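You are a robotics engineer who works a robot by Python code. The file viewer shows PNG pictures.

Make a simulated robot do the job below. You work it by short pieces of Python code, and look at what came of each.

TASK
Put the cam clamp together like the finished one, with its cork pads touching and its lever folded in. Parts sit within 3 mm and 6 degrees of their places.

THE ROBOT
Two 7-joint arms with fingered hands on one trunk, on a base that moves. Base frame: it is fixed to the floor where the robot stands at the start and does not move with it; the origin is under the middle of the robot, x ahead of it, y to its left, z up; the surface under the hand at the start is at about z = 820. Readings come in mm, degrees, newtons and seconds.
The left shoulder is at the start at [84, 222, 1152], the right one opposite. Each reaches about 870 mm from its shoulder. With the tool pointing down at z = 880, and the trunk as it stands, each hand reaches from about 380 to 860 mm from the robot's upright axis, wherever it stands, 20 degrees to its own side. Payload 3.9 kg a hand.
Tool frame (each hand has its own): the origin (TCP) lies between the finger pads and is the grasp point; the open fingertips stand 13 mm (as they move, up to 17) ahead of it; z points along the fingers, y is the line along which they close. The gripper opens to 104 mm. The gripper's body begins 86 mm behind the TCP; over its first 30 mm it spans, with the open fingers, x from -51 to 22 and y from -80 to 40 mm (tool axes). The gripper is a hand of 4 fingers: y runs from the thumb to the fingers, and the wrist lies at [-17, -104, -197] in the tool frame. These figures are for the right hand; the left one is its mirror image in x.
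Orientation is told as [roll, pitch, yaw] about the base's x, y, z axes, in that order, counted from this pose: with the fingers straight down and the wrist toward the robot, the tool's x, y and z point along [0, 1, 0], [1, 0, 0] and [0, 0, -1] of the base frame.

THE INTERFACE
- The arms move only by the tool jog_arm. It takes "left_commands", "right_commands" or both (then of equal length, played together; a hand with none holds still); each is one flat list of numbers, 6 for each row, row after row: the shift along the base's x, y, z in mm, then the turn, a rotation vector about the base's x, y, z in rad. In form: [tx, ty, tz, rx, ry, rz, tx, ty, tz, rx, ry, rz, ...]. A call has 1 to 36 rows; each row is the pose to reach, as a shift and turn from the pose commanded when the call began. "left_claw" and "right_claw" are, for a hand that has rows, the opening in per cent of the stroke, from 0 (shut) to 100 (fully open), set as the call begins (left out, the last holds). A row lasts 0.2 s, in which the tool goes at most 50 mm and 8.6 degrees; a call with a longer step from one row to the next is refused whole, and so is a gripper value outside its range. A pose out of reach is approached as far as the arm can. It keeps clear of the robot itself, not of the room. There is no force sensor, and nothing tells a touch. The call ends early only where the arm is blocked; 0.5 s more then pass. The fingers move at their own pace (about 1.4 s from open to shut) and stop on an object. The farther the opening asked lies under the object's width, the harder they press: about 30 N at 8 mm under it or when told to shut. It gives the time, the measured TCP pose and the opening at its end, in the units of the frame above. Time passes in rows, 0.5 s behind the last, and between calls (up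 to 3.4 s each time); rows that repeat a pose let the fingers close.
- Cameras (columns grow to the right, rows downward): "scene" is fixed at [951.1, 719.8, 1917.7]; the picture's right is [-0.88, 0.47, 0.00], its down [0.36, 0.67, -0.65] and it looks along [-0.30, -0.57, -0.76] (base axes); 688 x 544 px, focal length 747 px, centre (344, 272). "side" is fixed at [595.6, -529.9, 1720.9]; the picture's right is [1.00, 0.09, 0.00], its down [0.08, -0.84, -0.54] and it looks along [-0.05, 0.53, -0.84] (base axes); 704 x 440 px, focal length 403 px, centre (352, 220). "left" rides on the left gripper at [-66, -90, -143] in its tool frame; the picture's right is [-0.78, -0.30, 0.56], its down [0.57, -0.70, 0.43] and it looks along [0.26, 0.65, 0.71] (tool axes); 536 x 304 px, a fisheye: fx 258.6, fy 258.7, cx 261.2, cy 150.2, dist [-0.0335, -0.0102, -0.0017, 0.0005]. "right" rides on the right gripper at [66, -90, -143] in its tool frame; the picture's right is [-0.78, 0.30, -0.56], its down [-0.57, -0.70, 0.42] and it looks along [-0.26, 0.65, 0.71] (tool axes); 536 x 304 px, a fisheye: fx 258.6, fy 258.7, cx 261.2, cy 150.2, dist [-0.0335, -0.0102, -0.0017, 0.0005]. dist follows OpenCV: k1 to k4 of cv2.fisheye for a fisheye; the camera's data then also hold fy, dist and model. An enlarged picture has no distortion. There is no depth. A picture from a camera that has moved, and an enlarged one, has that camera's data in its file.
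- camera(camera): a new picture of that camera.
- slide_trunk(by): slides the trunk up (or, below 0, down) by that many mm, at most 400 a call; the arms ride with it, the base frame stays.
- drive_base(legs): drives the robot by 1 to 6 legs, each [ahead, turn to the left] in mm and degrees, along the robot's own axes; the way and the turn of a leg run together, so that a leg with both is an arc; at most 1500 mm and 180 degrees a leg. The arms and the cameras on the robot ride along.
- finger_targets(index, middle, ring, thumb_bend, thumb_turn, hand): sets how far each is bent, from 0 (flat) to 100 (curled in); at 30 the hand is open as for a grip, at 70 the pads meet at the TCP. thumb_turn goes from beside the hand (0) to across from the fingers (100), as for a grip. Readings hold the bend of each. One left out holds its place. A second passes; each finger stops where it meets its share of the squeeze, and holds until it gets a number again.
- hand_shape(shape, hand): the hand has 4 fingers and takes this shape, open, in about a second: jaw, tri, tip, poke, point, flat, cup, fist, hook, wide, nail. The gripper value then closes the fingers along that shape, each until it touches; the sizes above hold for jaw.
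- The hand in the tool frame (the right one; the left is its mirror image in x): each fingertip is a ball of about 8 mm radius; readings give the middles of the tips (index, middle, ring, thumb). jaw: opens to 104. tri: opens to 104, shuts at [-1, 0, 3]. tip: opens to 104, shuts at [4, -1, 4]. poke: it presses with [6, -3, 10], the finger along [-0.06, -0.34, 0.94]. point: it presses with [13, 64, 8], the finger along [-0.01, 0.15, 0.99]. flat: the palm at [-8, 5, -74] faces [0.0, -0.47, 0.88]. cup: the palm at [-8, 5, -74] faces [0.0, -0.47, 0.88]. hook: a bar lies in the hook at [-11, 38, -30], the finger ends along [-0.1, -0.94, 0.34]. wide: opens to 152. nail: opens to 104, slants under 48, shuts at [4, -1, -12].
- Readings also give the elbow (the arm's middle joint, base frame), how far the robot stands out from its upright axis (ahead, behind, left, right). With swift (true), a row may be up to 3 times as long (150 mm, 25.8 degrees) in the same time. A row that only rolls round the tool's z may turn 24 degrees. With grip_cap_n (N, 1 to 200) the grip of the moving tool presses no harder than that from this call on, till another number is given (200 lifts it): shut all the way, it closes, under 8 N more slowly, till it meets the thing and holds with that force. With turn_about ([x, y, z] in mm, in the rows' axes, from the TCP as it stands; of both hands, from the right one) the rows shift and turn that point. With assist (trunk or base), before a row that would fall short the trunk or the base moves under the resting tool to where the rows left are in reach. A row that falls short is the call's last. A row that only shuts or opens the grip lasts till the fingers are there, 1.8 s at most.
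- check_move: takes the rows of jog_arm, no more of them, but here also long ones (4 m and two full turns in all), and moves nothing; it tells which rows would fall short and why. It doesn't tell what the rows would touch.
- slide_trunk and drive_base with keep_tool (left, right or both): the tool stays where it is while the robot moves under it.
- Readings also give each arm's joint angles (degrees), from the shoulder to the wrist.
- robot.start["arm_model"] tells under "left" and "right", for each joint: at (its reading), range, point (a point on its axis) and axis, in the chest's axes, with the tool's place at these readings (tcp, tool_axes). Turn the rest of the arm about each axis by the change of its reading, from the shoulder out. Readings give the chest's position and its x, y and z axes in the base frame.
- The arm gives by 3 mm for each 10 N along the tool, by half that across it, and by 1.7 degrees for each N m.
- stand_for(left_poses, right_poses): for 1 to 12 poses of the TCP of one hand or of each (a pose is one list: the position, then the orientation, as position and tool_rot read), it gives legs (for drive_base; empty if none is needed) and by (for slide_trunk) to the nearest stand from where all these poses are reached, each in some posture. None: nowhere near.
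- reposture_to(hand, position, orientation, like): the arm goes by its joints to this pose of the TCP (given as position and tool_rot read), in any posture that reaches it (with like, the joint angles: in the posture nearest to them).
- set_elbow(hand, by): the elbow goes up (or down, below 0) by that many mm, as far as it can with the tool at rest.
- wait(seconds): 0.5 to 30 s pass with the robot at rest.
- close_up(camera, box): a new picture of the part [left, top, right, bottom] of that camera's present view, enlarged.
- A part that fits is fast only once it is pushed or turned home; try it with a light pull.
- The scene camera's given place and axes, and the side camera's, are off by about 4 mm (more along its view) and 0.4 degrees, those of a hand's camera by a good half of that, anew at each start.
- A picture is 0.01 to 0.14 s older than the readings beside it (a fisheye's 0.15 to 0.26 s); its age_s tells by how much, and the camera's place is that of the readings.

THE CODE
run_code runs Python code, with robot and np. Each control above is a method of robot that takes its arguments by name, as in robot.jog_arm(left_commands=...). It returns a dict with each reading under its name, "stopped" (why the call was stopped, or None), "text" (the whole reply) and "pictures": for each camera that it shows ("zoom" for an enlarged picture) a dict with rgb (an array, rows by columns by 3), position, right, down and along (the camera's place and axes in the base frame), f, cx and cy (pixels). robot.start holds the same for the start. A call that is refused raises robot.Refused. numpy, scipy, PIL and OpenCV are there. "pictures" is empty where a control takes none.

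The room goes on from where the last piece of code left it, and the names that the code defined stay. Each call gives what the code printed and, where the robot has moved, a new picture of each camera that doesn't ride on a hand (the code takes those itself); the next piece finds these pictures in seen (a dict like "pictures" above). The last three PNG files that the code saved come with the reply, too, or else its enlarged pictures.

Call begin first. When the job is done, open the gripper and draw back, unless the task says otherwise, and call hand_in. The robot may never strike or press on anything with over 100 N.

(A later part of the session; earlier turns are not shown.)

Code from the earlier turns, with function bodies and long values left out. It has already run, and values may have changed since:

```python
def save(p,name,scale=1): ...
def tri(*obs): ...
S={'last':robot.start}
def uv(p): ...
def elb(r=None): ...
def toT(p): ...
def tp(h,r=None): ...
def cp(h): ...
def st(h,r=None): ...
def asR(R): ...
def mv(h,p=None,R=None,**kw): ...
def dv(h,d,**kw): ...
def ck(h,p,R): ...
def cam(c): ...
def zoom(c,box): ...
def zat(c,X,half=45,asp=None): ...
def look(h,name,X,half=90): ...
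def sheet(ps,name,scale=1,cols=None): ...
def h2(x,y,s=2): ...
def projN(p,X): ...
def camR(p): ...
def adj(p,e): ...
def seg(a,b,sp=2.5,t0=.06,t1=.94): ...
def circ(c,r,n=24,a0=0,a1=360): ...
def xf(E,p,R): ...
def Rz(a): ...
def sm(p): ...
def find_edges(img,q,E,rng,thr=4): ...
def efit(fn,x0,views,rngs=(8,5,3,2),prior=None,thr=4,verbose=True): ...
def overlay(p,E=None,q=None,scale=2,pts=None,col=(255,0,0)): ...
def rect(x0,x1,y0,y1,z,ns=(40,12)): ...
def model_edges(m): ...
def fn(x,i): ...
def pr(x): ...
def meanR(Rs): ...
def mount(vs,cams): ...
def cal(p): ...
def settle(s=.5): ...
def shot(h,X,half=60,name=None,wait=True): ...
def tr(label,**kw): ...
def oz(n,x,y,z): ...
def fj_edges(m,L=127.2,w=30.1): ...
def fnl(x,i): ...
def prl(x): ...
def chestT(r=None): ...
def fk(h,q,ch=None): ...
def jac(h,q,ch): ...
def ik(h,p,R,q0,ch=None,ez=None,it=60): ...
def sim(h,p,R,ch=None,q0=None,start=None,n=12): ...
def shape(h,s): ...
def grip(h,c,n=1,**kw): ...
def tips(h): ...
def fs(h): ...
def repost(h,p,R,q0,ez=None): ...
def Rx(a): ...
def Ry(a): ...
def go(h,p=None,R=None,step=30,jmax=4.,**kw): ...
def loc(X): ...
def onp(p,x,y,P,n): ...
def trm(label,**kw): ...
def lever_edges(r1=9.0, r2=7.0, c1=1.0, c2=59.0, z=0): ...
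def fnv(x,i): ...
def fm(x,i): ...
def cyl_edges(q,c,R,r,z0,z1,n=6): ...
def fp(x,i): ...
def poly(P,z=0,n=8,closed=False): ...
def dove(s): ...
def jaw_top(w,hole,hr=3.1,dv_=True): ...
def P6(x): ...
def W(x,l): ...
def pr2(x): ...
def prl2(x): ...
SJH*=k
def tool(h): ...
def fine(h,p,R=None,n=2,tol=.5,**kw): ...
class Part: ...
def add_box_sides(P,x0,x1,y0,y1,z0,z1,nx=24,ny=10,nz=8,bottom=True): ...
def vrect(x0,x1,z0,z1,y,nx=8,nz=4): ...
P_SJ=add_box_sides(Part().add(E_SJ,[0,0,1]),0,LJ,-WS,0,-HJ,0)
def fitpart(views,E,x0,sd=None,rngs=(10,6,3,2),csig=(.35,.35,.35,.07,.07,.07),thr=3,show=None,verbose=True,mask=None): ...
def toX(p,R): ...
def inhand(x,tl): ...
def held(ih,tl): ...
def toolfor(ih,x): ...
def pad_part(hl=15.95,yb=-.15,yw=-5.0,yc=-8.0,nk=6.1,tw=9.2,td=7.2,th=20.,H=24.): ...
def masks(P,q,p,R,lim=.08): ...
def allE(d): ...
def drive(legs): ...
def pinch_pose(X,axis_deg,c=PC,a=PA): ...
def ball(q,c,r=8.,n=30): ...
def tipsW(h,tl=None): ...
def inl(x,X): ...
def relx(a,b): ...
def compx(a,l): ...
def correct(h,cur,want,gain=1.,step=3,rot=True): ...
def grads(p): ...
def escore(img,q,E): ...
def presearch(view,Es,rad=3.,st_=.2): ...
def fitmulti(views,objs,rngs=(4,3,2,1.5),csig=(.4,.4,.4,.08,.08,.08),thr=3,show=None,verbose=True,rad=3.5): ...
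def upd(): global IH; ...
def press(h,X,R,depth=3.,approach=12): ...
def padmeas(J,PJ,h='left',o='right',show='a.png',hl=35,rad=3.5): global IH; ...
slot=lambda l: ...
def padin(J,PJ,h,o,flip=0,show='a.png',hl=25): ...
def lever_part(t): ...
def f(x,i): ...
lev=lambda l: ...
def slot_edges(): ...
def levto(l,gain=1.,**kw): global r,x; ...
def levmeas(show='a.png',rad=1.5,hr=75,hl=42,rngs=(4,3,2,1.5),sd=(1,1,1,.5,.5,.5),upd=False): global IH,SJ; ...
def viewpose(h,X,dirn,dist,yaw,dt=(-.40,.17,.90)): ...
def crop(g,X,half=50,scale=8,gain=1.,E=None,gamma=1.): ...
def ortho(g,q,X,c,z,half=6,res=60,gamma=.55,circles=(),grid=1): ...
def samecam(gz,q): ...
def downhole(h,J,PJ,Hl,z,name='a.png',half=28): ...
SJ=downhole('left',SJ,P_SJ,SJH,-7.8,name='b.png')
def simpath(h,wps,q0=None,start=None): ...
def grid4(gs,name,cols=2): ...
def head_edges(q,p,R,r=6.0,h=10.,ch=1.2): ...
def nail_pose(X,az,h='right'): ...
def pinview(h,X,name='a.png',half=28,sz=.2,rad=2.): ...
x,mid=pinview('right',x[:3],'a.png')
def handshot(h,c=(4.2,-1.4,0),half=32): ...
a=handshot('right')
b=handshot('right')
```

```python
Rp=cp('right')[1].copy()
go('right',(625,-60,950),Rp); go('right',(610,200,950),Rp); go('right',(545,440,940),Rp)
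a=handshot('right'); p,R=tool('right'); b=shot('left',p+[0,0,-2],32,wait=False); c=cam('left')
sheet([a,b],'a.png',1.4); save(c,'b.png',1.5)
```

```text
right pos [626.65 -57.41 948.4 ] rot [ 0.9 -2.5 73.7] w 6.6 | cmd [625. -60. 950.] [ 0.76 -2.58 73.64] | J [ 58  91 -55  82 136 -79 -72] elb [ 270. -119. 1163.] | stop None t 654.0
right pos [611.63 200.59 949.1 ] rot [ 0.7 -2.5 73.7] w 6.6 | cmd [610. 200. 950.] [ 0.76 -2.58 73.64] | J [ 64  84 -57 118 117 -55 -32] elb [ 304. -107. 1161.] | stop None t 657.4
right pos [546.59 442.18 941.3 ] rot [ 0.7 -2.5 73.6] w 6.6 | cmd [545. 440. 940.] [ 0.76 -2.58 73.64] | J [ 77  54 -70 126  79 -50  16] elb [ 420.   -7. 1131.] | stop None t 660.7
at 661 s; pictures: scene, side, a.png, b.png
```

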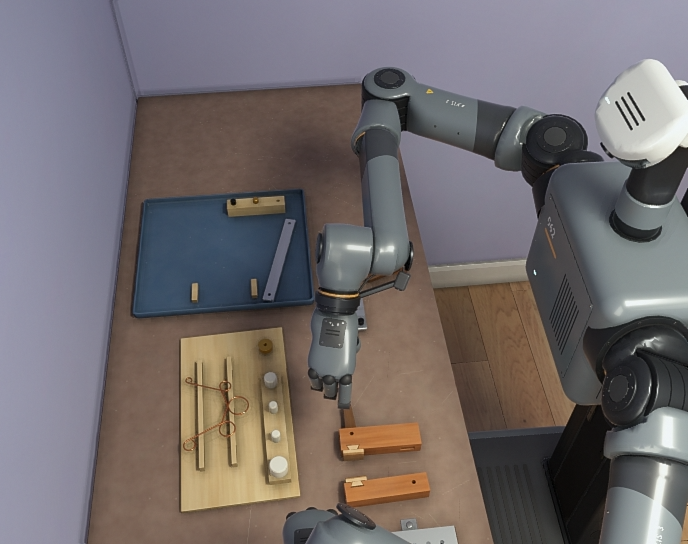

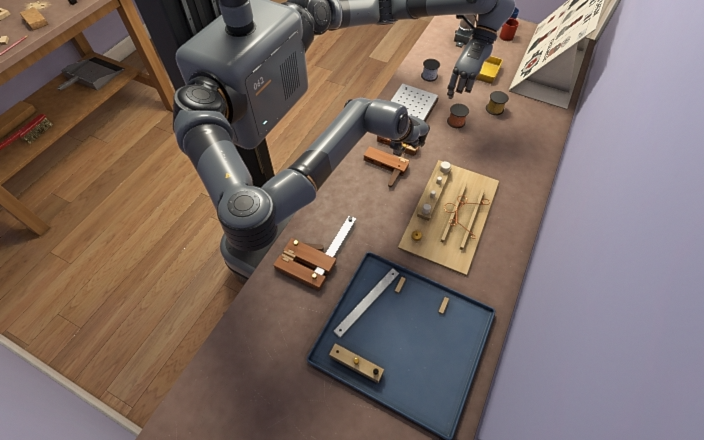

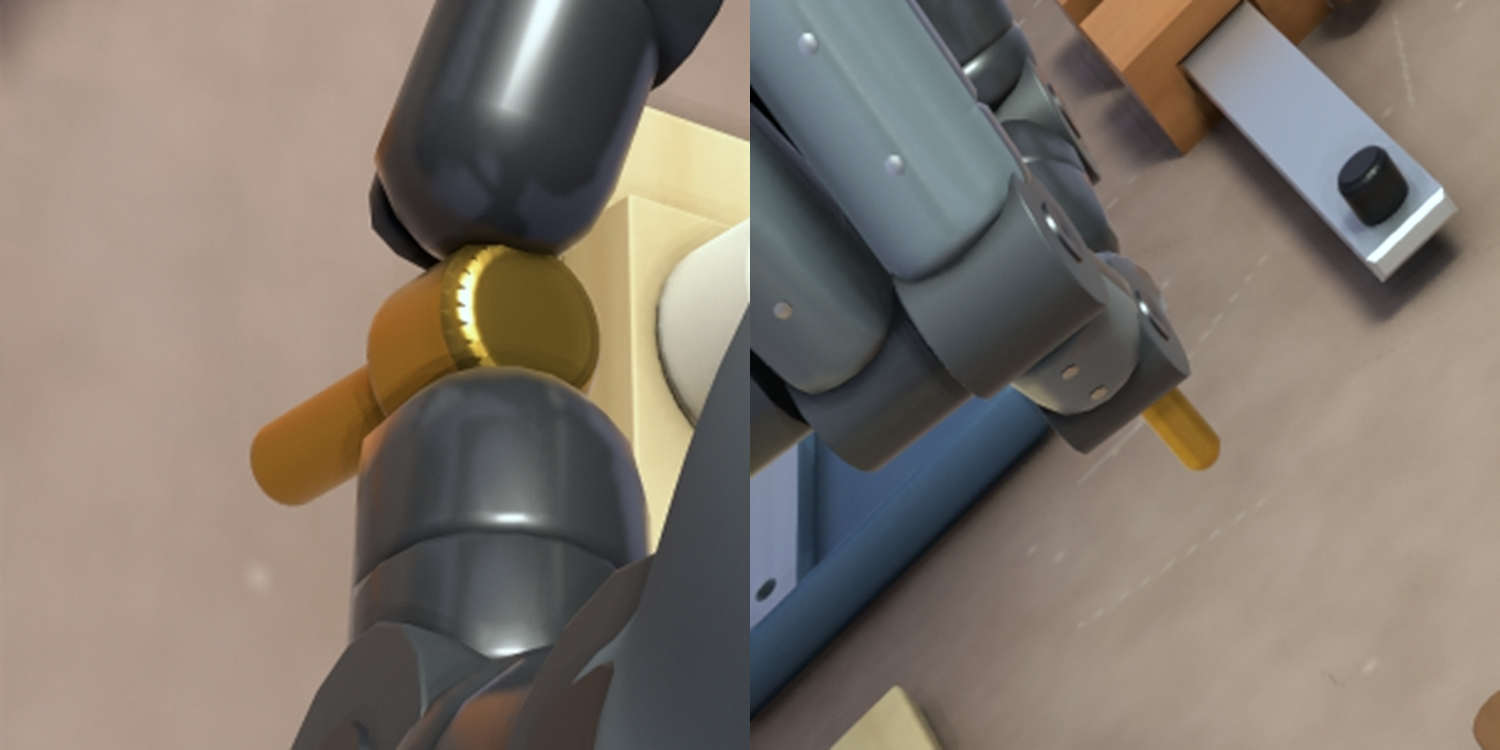

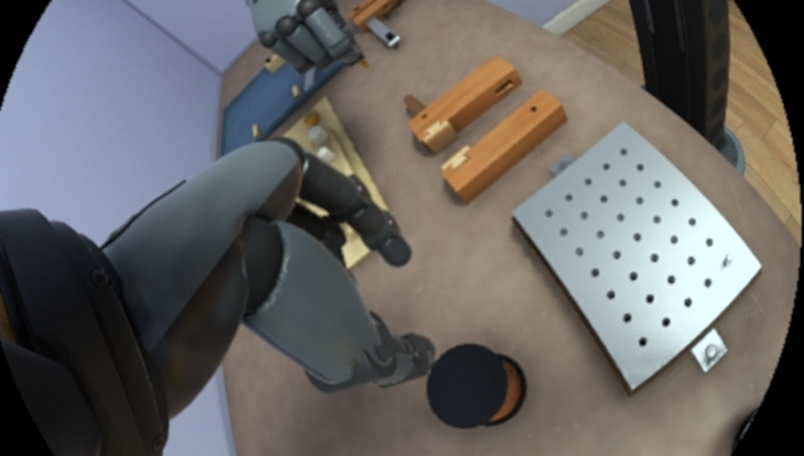

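```python
Rp2=Rz(-48)@Rp
simpath('right',[((537,462,920),Rp2),((537,462,860),Rp2)])
go('right',(537,462,925),Rp2,step=10)
go('left',(585,645,935),[0,0,-92],step=15)
H1=W(SJ,SJH); print(H1)
go('right',(H1[0]+3,H1[1]-3,885),Rp2,step=10)
a=handshot('right'); p,R=tool('right'); b=shot('left',p+[0,0,-8],36,wait=False)
sheet([a,b],'a.png',1.4); print(a['position'],b['position'])
```

```text
(537, 462, 920) [ 0.76 -2.58 25.64] q [ 75.  41. -78. 131.  40. -79.  83.] min|q6| 50.0 err 0.0 elb [ 447.   45. 1096.]
(537, 462, 860) [ 0.76 -2.58 25.64] q [ 70.  39. -85. 128.  31. -75.  85.] min|q6| 75.0 err 0.0 elb [ 441.   45. 1066.]
right pos [539.04 462.97 923.8 ] rot [ 1.  -2.6 25.5] w 6.5 | cmd [537. 462. 925.] [ 0.76 -2.58 25.64] | J [ 75  41 -77 131  41 -79  82] elb [ 446.   45. 1097.] | stop None t 666.0
left pos [585.02 646.01 934.9 ] rot [  0.    0.1 -92. ] w 36.3 | cmd [585. 645. 935.] [  0.   0. -92.] | J [ 22  66  -3 111 107 -94 -52] elb [ 283.  848. 1023.] | stop None t 667.4
[532.94 462.33 845.1 ]
right pos [536.98 461.15 884.2 ] rot [ 1.  -2.6 25.7] w 6.5 | cmd [535.94 459.33 885.  ] [ 0.76 -2.58 25.64] | J [ 71  40 -81 129  34 -77  83] elb [ 442.   42. 1073.] | stop None t 668.9
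[ 421.39  476.52 1027.56] [ 519.93  740.2  1080.28]
at 669 s; pictures: scene, side, a.png
```

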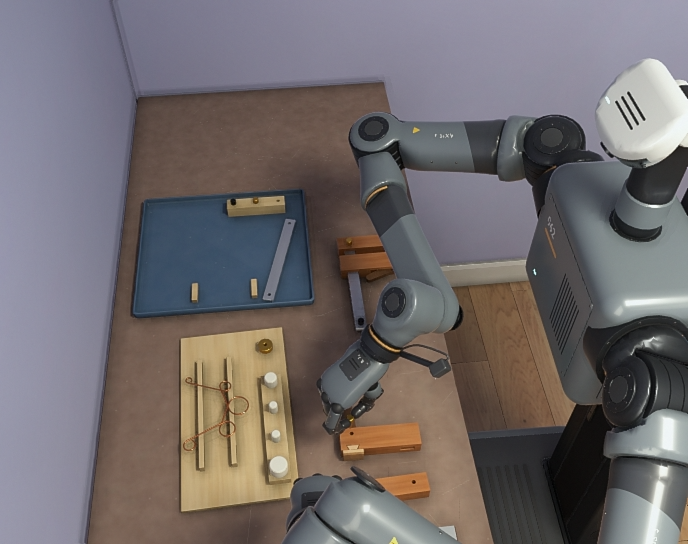

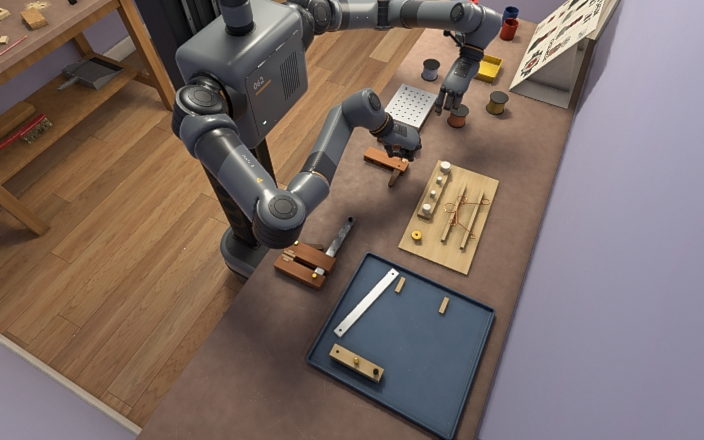

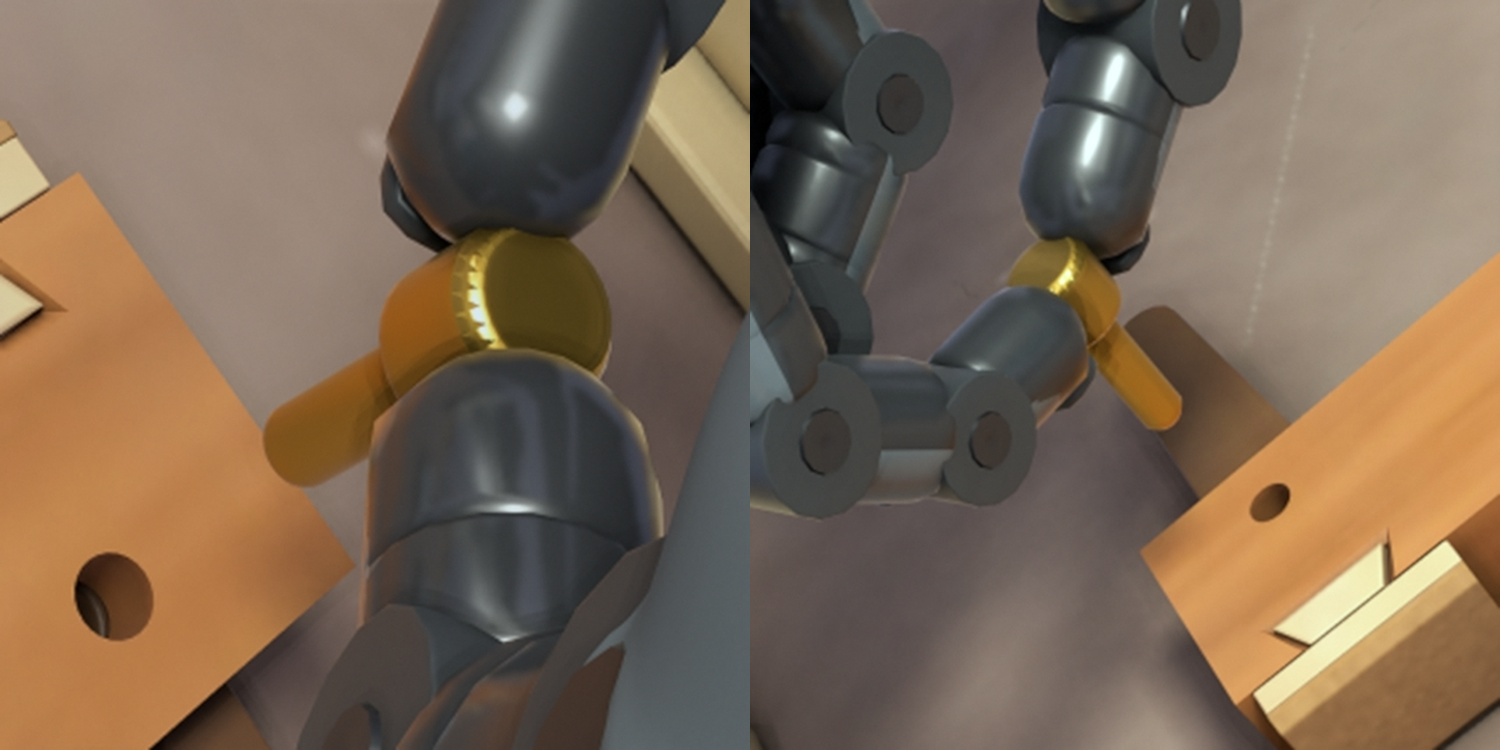

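```python
def pin_model(L=22.,r=2.9,head=True):
    def f(q,p,R):
        a=R[:,2]; w=q['position']-p; w=w-a*(w@a); w/=np.linalg.norm(w); a0=np.degrees(np.arctan2(w@R[:,1],w@R[:,0]))
        E=[cyl_edges(q,p,R,r,-L+1.5,-min(8,L/3),10), xf(circ([0,0,-L+1.],r,12,a0-70,a0+70),p,R)]
        if head: E.append(head_edges(q,p,R))
        return np.vstack(E)
    return f
HOLE=circ([0,0,0],3.08,30)
Xt,e=tri((a,307/1.4-4,447/1.4),(b,(1163-750)/1.4,412/1.4)); Xh,e2=tri((a,545/1.4,305/1.4),(b,(1043-750)/1.4,270/1.4)); Xo,e3=tri((a,114/1.4,596/1.4),(b,(1270-750)/1.4,502/1.4))
print(Xt,e,Xh,e2,Xo,e3)
for L in (21,22,23,24):
    xp,xh=fitmulti([a,b],[(pin_model(L),[Xh[0],Xh[1],Xh[2]-10,0,0,0],[2,2,2,.01,4,4]),(HOLE,[*Xo,0],[2,2,1,.01])],rngs=(6,4,3,2),rad=1.5,show='a.png' if L==22 else None); print(L,xp,xh)
```

```text
[535.61 462.94 868.51] [0.6606558237520916, 0.6606558237522369] [535.63 462.57 897.07] [0.8455494655820283, 0.8455494655820638] [532.54 461.19 843.27] [0.6004388919307627, 0.6004388919308051]
 inliers [['29/70', '12/30'], ['30/70', '29/30']]
21 [535.46 462.8  887.83  -0.    -0.62  -1.71] [532.87 460.71 842.83   0.  ]
 inliers [['29/70', '13/30'], ['33/70', '30/30']]
22 [535.19 462.98 887.85  -0.     1.23   0.67] [532.2  461.57 844.1    0.  ]
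 inliers [['31/70', '13/30'], ['31/70', '30/30']]
23 [535.2  463.13 887.87   0.     1.25   0.69] [532.2  461.75 844.27   0.  ]
 inliers [['29/70', '13/30'], ['30/70', '30/30']]
24 [535.21 463.08 887.83  -0.     1.25   0.82] [532.2  461.69 844.19   0.  ]
at 669 s; pictures: a.png
```

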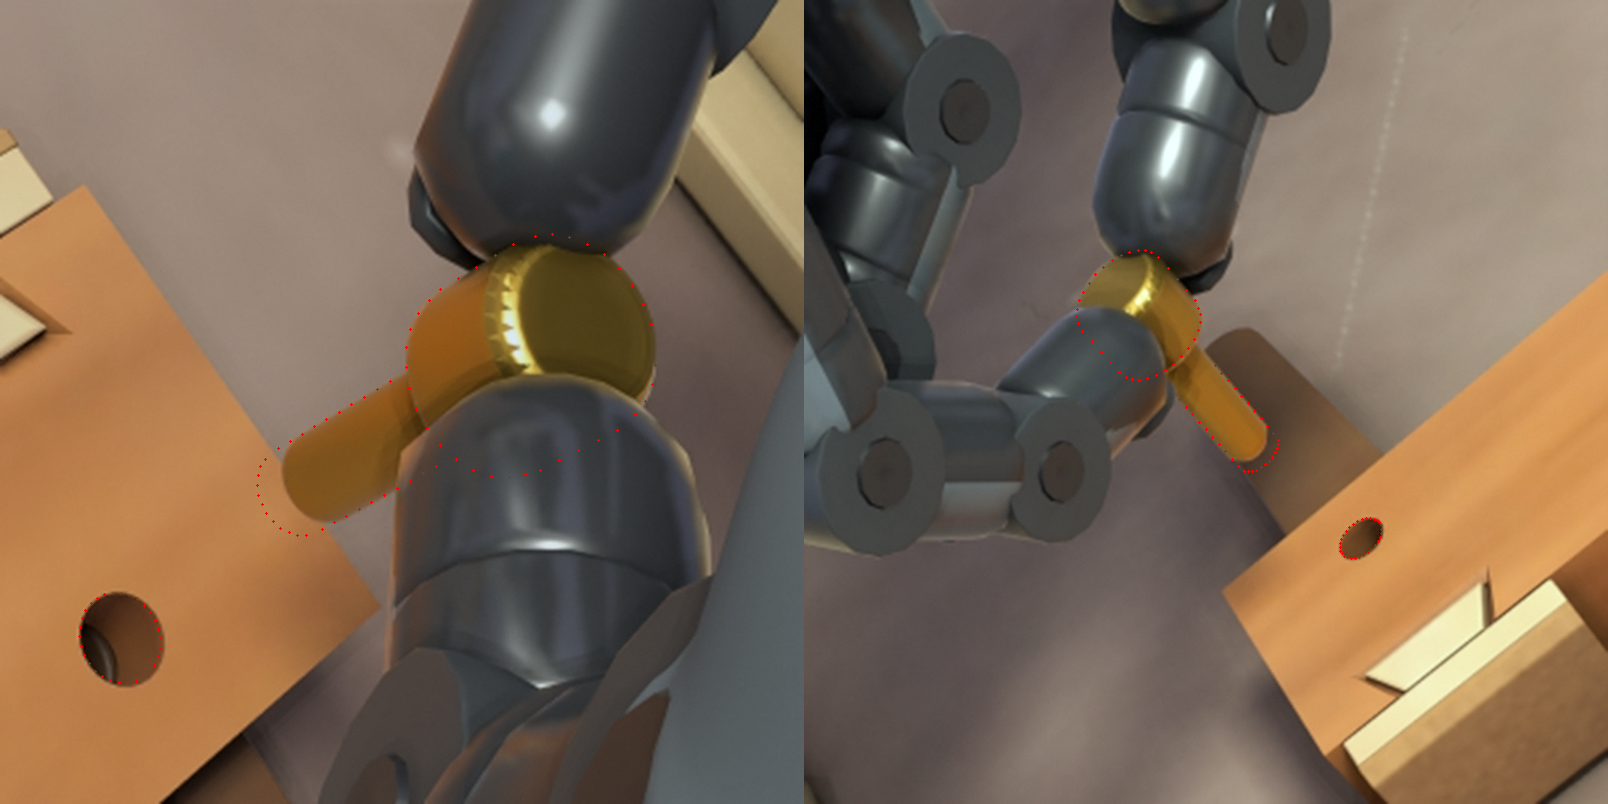

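```python
best=[]
for L in (18.5,19,19.5,20):
  for r in (2.65,2.8):
    xp,xh=fitmulti([a,b],[(pin_model(L,r),[535.2,463,887.85,0,1,.7],[2,2,2,.01,4,4]),(circ([0,0,0],3.15,30),[532.2,461.6,844.1,0],[2,2,1,.01])],rngs=(6,4,3,2),rad=0); print(L,r,xp,xh)
```

```text
inliers [['20/70', '30/30'], ['21/70', '30/30']]
18.5 2.65 [534.74 463.53 888.45   0.     2.25   2.07] [531.59 462.06 845.49   0.  ]
 inliers [['34/70', '30/30'], ['27/70', '30/30']]
18.5 2.8 [534.66 463.67 888.69   0.     1.68   1.81] [531.49 462.27 845.8   -0.  ]
 inliers [['23/70', '30/30'], ['25/70', '30/30']]
19 2.65 [534.93 463.53 888.36  -0.     2.12   1.12] [531.68 462.06 845.35  -0.  ]
 inliers [['33/70', '30/30'], ['24/70', '30/30']]
19 2.8 [534.63 463.47 888.66  -0.     1.44   0.8 ] [531.52 462.04 845.57  -0.  ]
 inliers [['27/70', '28/30'], ['31/70', '30/30']]
19.5 2.65 [535.02 463.24 888.14  -0.     1.87   0.2 ] [531.85 461.72 844.89  -0.  ]
 inliers [['28/70', '28/30'], ['32/70', '30/30']]
19.5 2.8 [534.92 463.3  888.4   -0.     1.17   0.18] [531.91 461.81 844.81  -0.  ]
 inliers [['26/70', '24/30'], ['35/70', '30/30']]
20 2.65 [535.1  463.21 888.21  -0.     1.67  -0.39] [532.06 461.66 844.5    0.  ]
 inliers [['28/70', '21/30'], ['30/70', '30/30']]
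20 2.8 [535.07 462.89 888.08  -0.     1.01  -0.57] [532.14 461.34 844.17  -0.  ]
at 669 s; pictures: none, as the robot has not moved
```

```python
def pinfit(views,xp,xh,L=19.5,r=2.8,rh=3.15,free=True,show='a.png',rngs=(7,5,3,2),hole=True,Lvis=None):
    cs=np.array((.4,.4,.4,.08,.08,.08)); x0=np.r_[xp[:3],xp[4:6],xh[:3],L,r,rh]; n=len(x0)
    sd=np.r_[2,2,2,4,4,2,2,.5,([2,.3,.3] if free else [.01,.005,.005])]
    def f(x,i):
        q=adj(views[i],x[n+6*i:n+6*i+6]); p,R=P6([*x[:3],0,*x[3:5]])
        E=[pin_model(x[8],x[9])(q,p,R)]
        if hole: E.append(circ(x[5:8],x[10],30))
        return q,np.vstack(E)
    pri=lambda x:np.r_[(x[:n]-x0)/sd,(x[n:].reshape(-1,6)/cs).ravel()]*.5
    x=efit(f,np.r_[x0,np.zeros(6*len(views))],views,rngs=rngs,prior=pri,thr=2,verbose=False)
    if show: sheet([overlay(views[i],f(x,i)[1],f(x,i)[0],1.5) for i in range(len(views))],show,1,2)
    xp=np.r_[x[:3],0,x[3:5]]; tip=W(xp,[0,0,-x[8]]); print('pin',xp,'L,r,rh',x[8:11],'hole',x[5:8],'tip-hole',tip-x[5:8])
    return xp,x[5:8],tip
def pinshots(X,half=(24,24)):
    settle(); return [shot('right',X,half[0],wait=False),shot('left',X,half[1],wait=False)]
vv=pinshots([534,462,872],(28,34))
xp,xh,tip=pinfit(vv,[535,463.2,888.2,0,1.5,0],[531.9,461.7,844.8])
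```

```text
pin [535.22 462.86 888.1    0.     1.23   0.64] L,r,rh [19.01  2.92  3.2 ] hole [532.07 461.42 844.57] tip-hole [ 2.94  1.85 24.53]
at 670 s; pictures: scene, side, a.png
```

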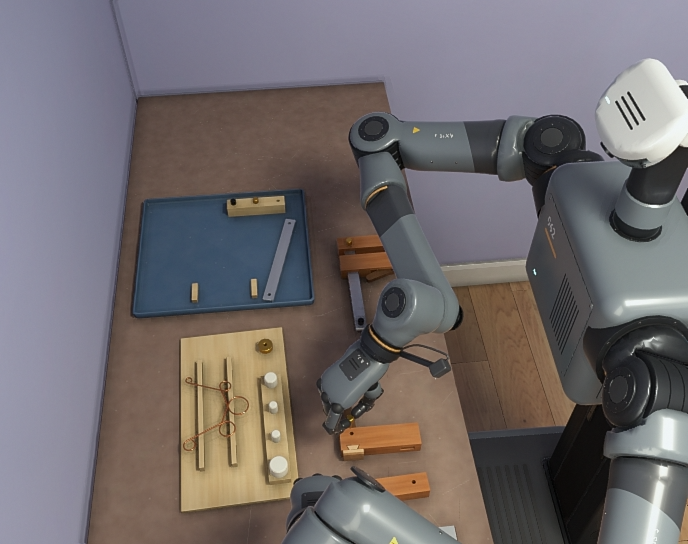

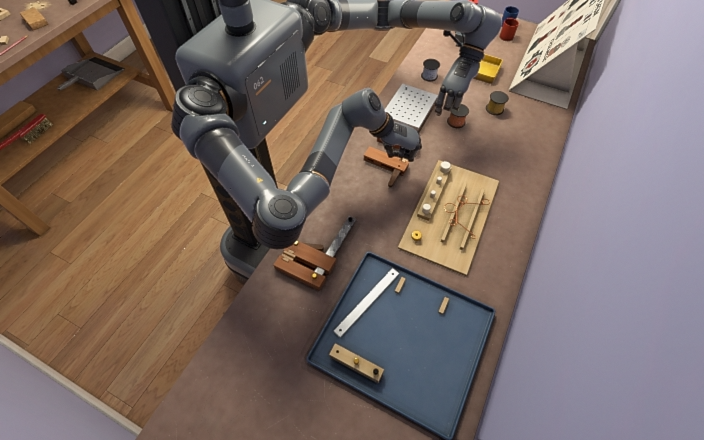

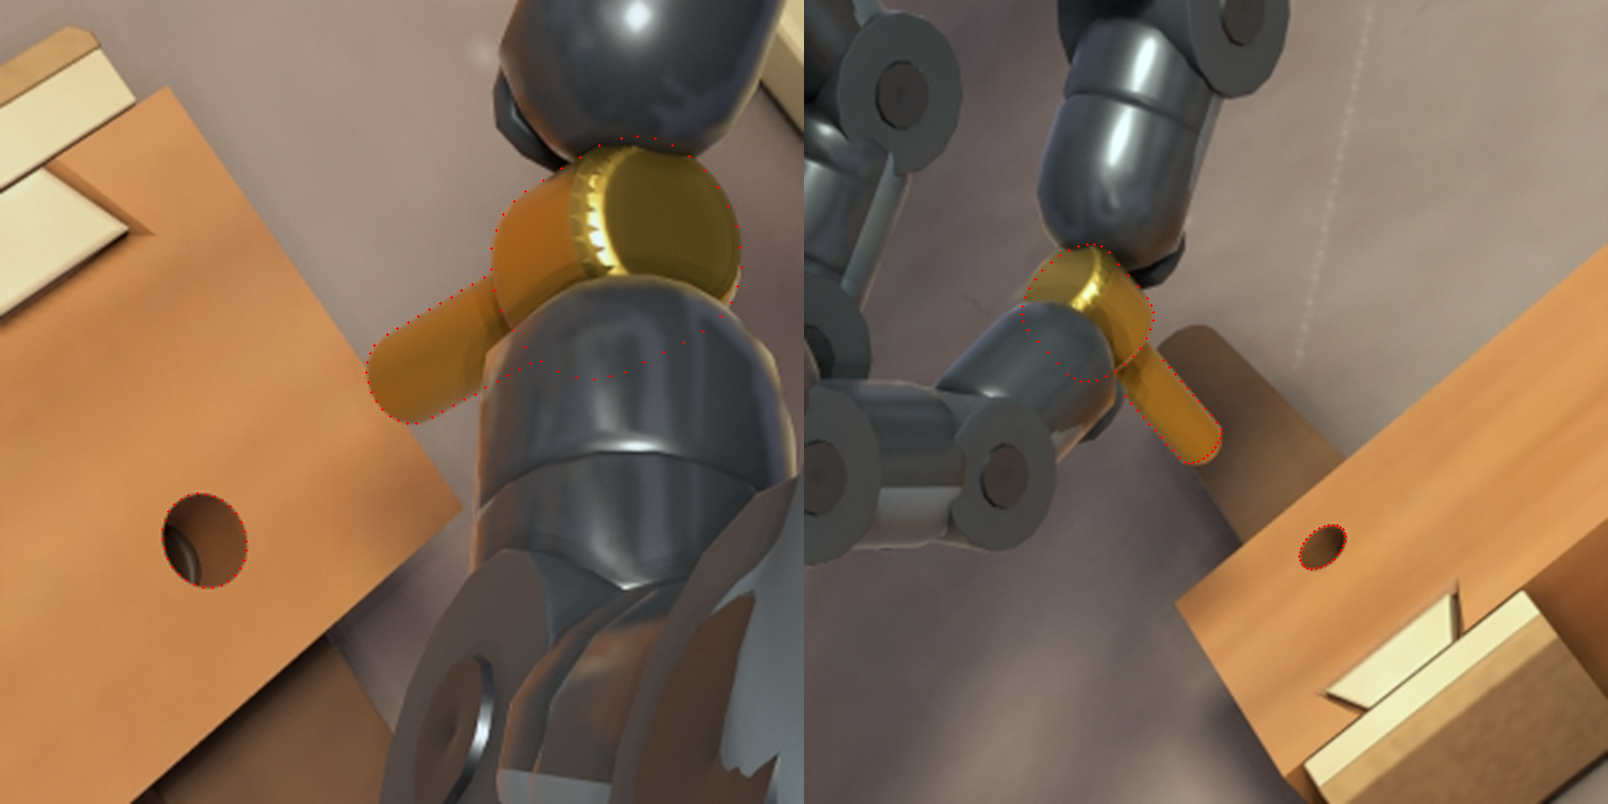

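```python
PL,PR,HR=19.0,2.93,3.2
def pin_step(xp,xh,dz,gain=1.,rot=True,step=4):
    want=np.r_[xh[:2],xh[2]+PL+dz,0,0,0]
    if not rot: want=np.r_[xp[:3]+(np.r_[xh[:2],xh[2]+dz]-W(xp,[0,0,-PL])),xp[3:]]
    IH=inhand(xp,tool('right')); cur=np.array(xp,float)
    if gain!=1: want[:2]=cur[:2]+(want[:2]-cur[:2])*gain
    correct('right',cur,want,1.,step,rot); settle()
    return held(IH,tool('right'))
def pin_look(xp,xh,half=(24,28),**kw):
    vv=pinshots([xh[0]+1,xh[1],(xh[2]+xp[2]+6)/2],half); S['vv']=vv
    return pinfit(vv,xp,xh,PL,PR,HR,free=False,**kw)
xp=pin_step(xp,xh,4.); print(xp)
xp,xh,tip=pin_look(xp,xh,rngs=(10,7,5,3,2))
```

```text
[531.5  460.47 867.07   0.1    0.22   0.24]
pin [531.44 460.73 866.88   0.     0.07   0.13] L,r,rh [19.    2.93  3.2 ] hole [532.11 460.78 844.76] tip-hole [-0.72 -0.02  3.12]
at 672 s; pictures: scene, side, a.png
```

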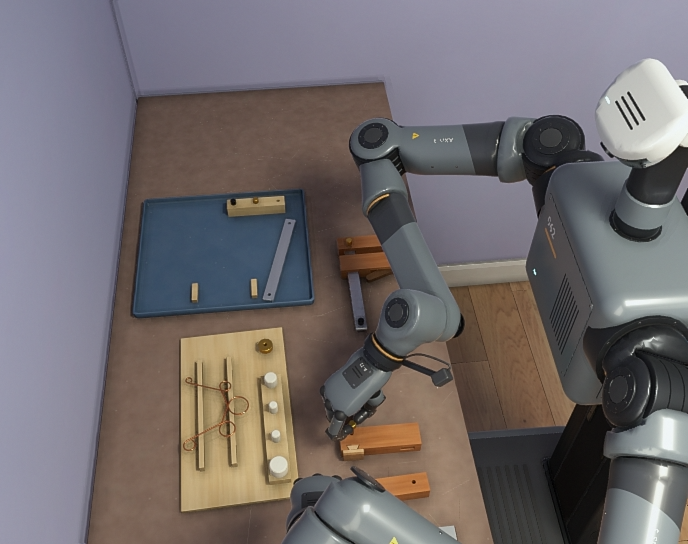

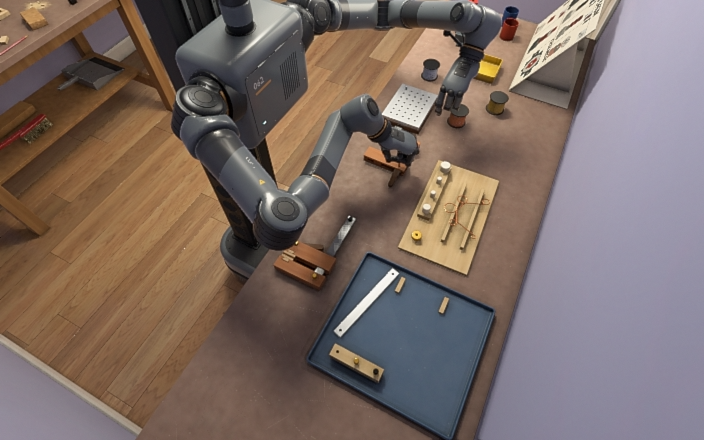

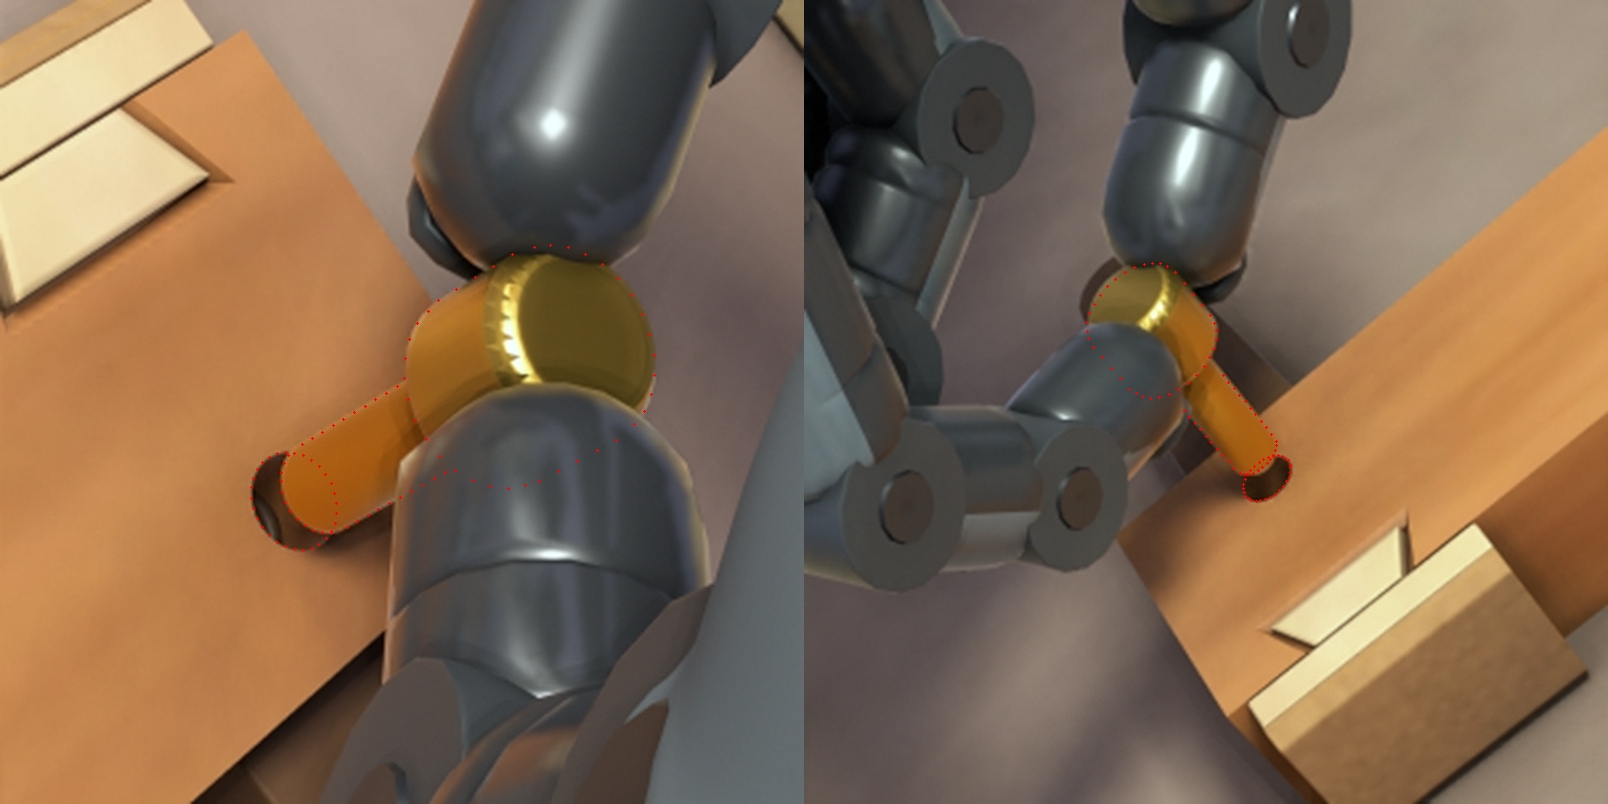

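```python
xp=pin_step(xp,xh,1.3,gain=.8,rot=False,step=1); print(xp)
xp,xh,tip=pin_look(xp,xh,rngs=(8,5,3,2))
```

```text
[532.81 461.11 865.21   0.02   0.09   0.19]
pin [532.83 461.11 864.32   0.    -0.03   0.48] L,r,rh [19.    2.93  3.2 ] hole [532.59 460.64 846.15] tip-hole [ 0.08  0.46 -0.83]
at 674 s; pictures: scene, side, a.png
```

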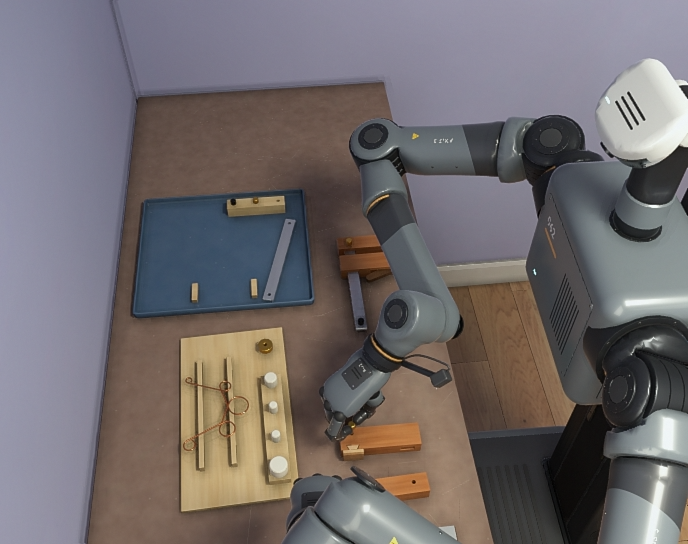

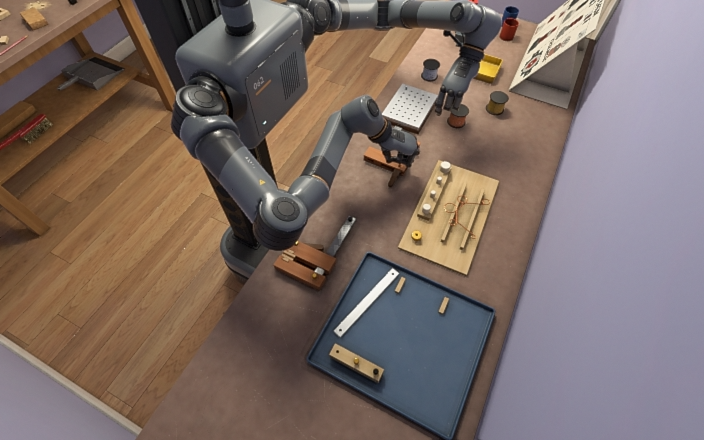

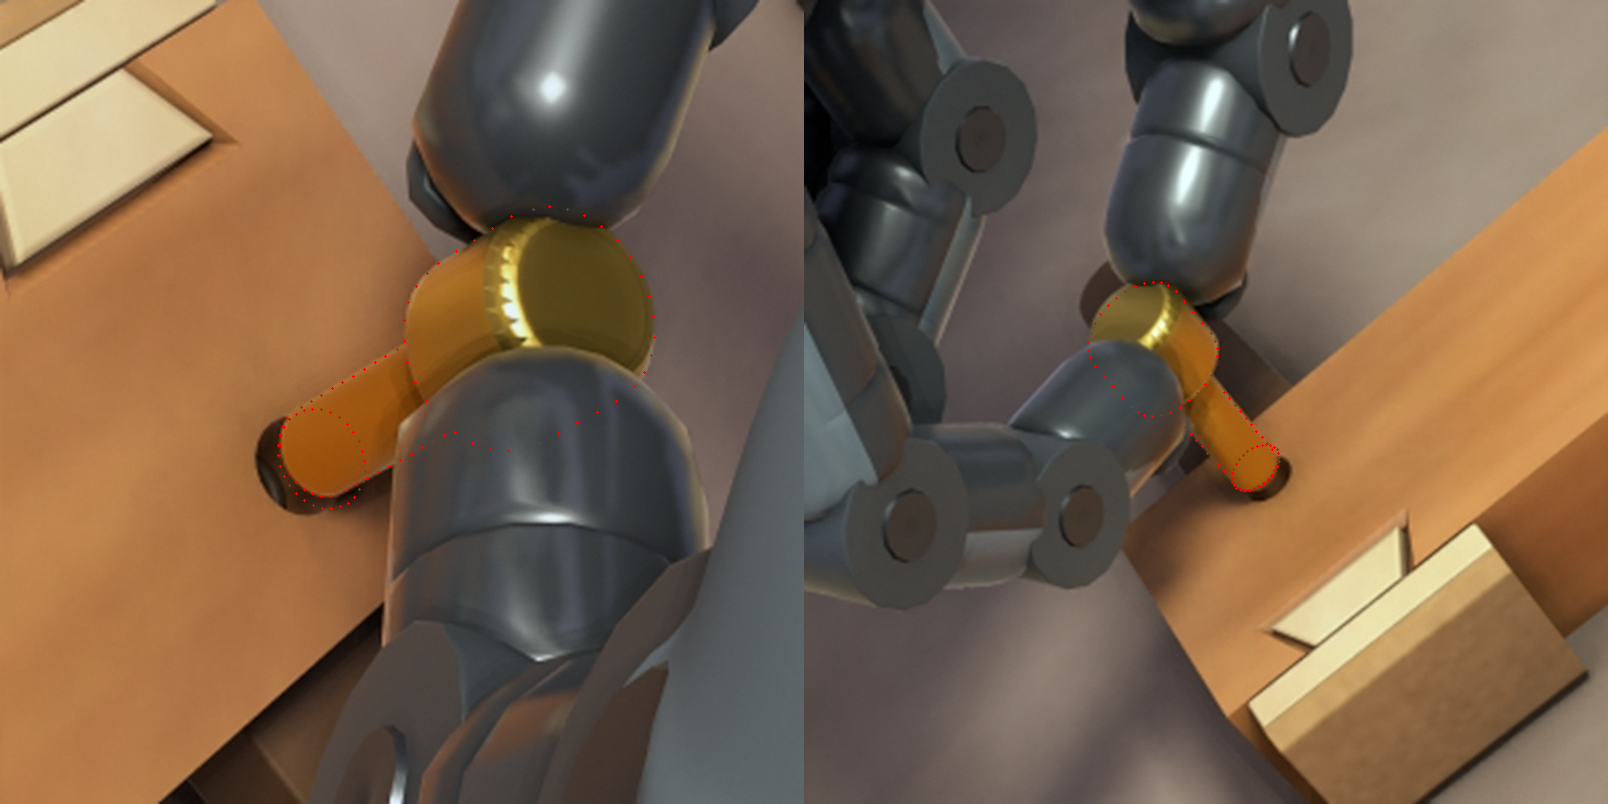

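```python
xj,xo=fitmulti([a,b],[(P_SJ,SJ,[2,2,.3,1]),(circ([0,0,0],3.2,30),[532.1,461.4,844.6,0],[2,2,.3,.01])],rngs=(8,6,4,3,2),rad=2); print(xj,xo,inl(xj,xo[:3]),SJH)
HL=inl(xj,xo[:3]); HL[2]=0
def pin_look2(xp,xj,PJ,HL,half=(26,32),show='a.png',rad=1.5,L=None):
    L=L or PL
    h=W(xj,HL); vv=pinshots([h[0]+1,h[1],(h[2]+xp[2]+6)/2],half); S['vv']=vv
    xj,xp=fitmulti(vv,[(PJ,xj,[2,2,.3,1]),(pin_model(L,PR),xp,[2,2,2,.01,4,4])],rngs=(7,5,3,2),rad=rad,show=show,thr=2)
    h=W(xj,HL); tip=W(xp,[0,0,-L]); print('jaw',xj,'pin',xp,'tip-hole',tip-h,'head-hole',xp[:3]-h); return xp,xj,h
xp,xj,xh=pin_look2(np.array([532.8,461.1,865,0,0,0.]),xj,P_SJ,HL)
```

```text
inliers [['31/47', '30/30'], ['67/83', '30/30']]
[424.21 491.03 844.91  -0.57] [531.85 462.14 844.91  -0.  ] [107.93 -27.81  -0.  ] [107.99 -27.82   0.  ]
 inliers [['31/63', '34/70'], ['64/97', '41/70']]
jaw [424.39 490.65 845.3   -0.6 ] pin [532.38 461.83 865.45  -0.     0.07   0.04] tip-hole [0.35 0.14 1.15] head-hole [ 0.36  0.11 20.15]
at 675 s; pictures: scene, side, a.png
```

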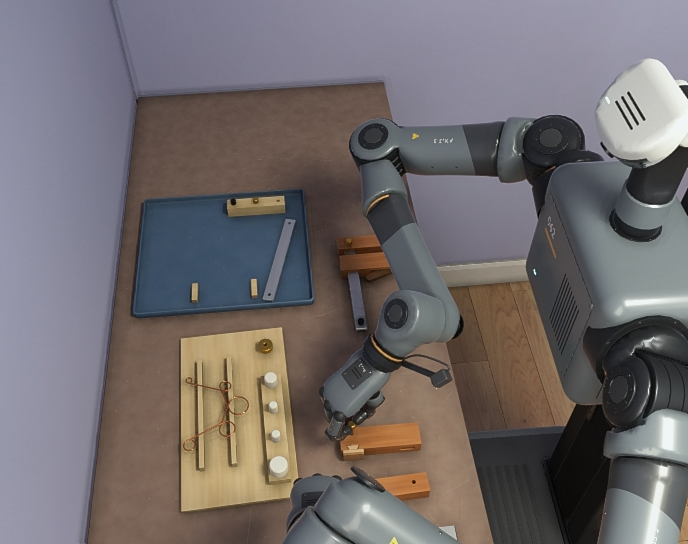

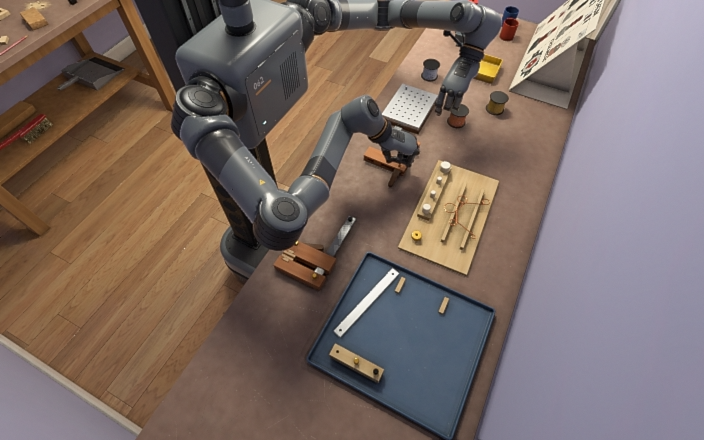

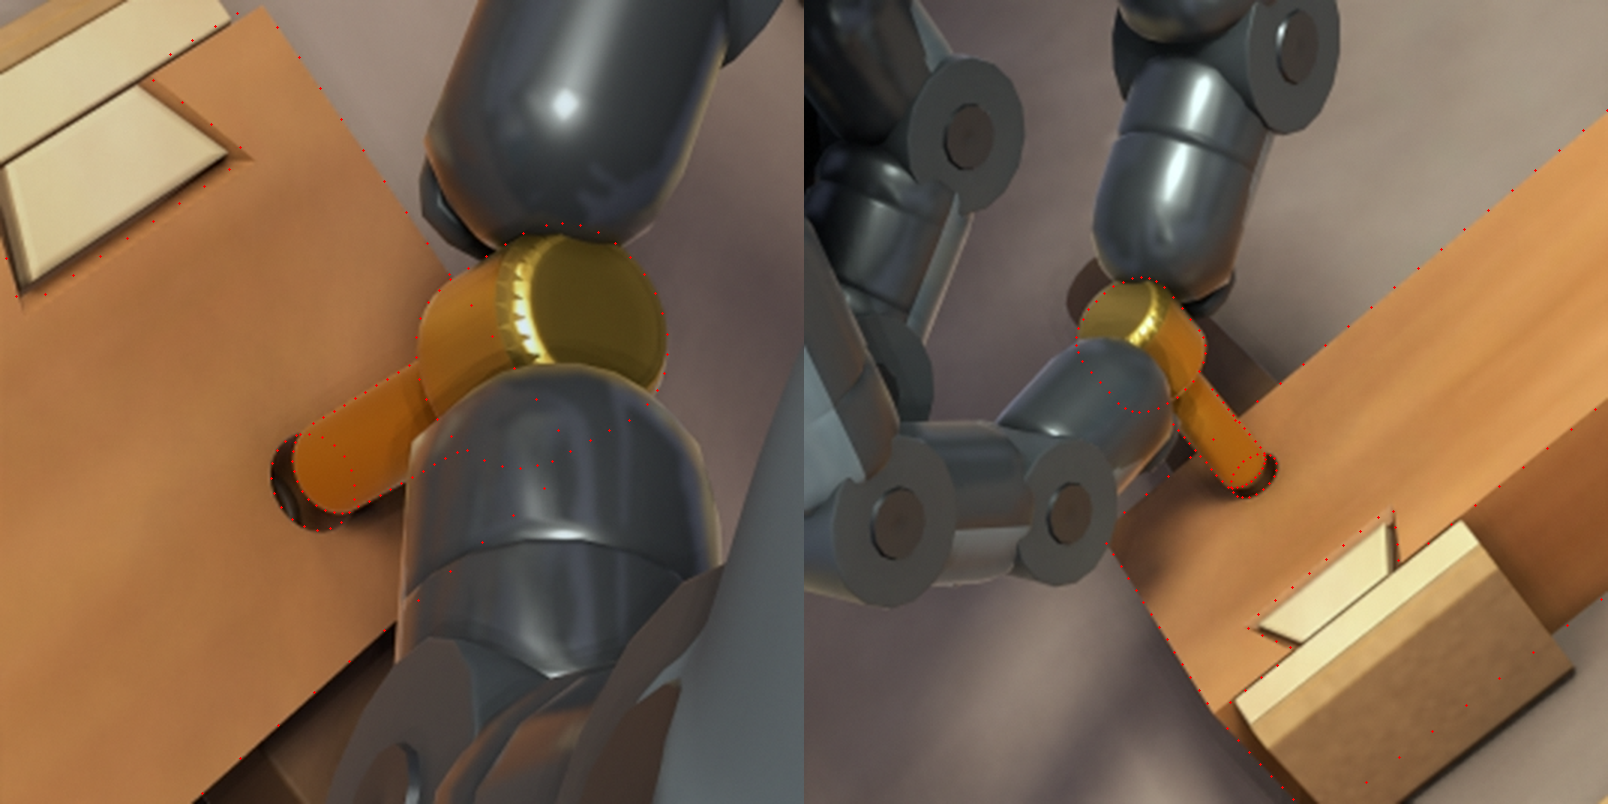

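```python
IHp=inhand(xp,tool('right'))
dv('right',[-.25,-.1,-6],step=1); settle(); xq=held(IHp,tool('right')); print(xq)
xp,xj,xh=pin_look2(xq,xj,P_SJ,HL); fs('right')
```

```text
right pos [535.7 460.3 856. ] rot [-0.1 -2.5 25.8] w 6.5 | cmd [533.15 457.73 856.71] [-0.63 -2.62 25.71] | J [ 70  39 -85 127  30 -76  84] elb [ 437.   45. 1062.] | stop None t 676.0
[532.52 462.83 860.12  -0.02   0.07   0.  ]
 inliers [['29/58', '33/70'], ['60/99', '36/70']]
jaw [423.79 491.25 845.76  -0.53] pin [532.21 462.11 860.28  -0.02   0.49   1.72] tip-hole [ 0.18 -0.17 -4.47] head-hole [ 0.75 -0.33 14.52]
right nail w 6.5 bend [75.0, 100.0, 100.0, 50.0, 100.0] tips [[7.8, 9.2, -10.9], [-11.1, -3.0, -55.9], [-30.2, -5.4, -63.6], [1.1, -13.2, -13.3]]
at 677 s; pictures: scene, side, a.png
```

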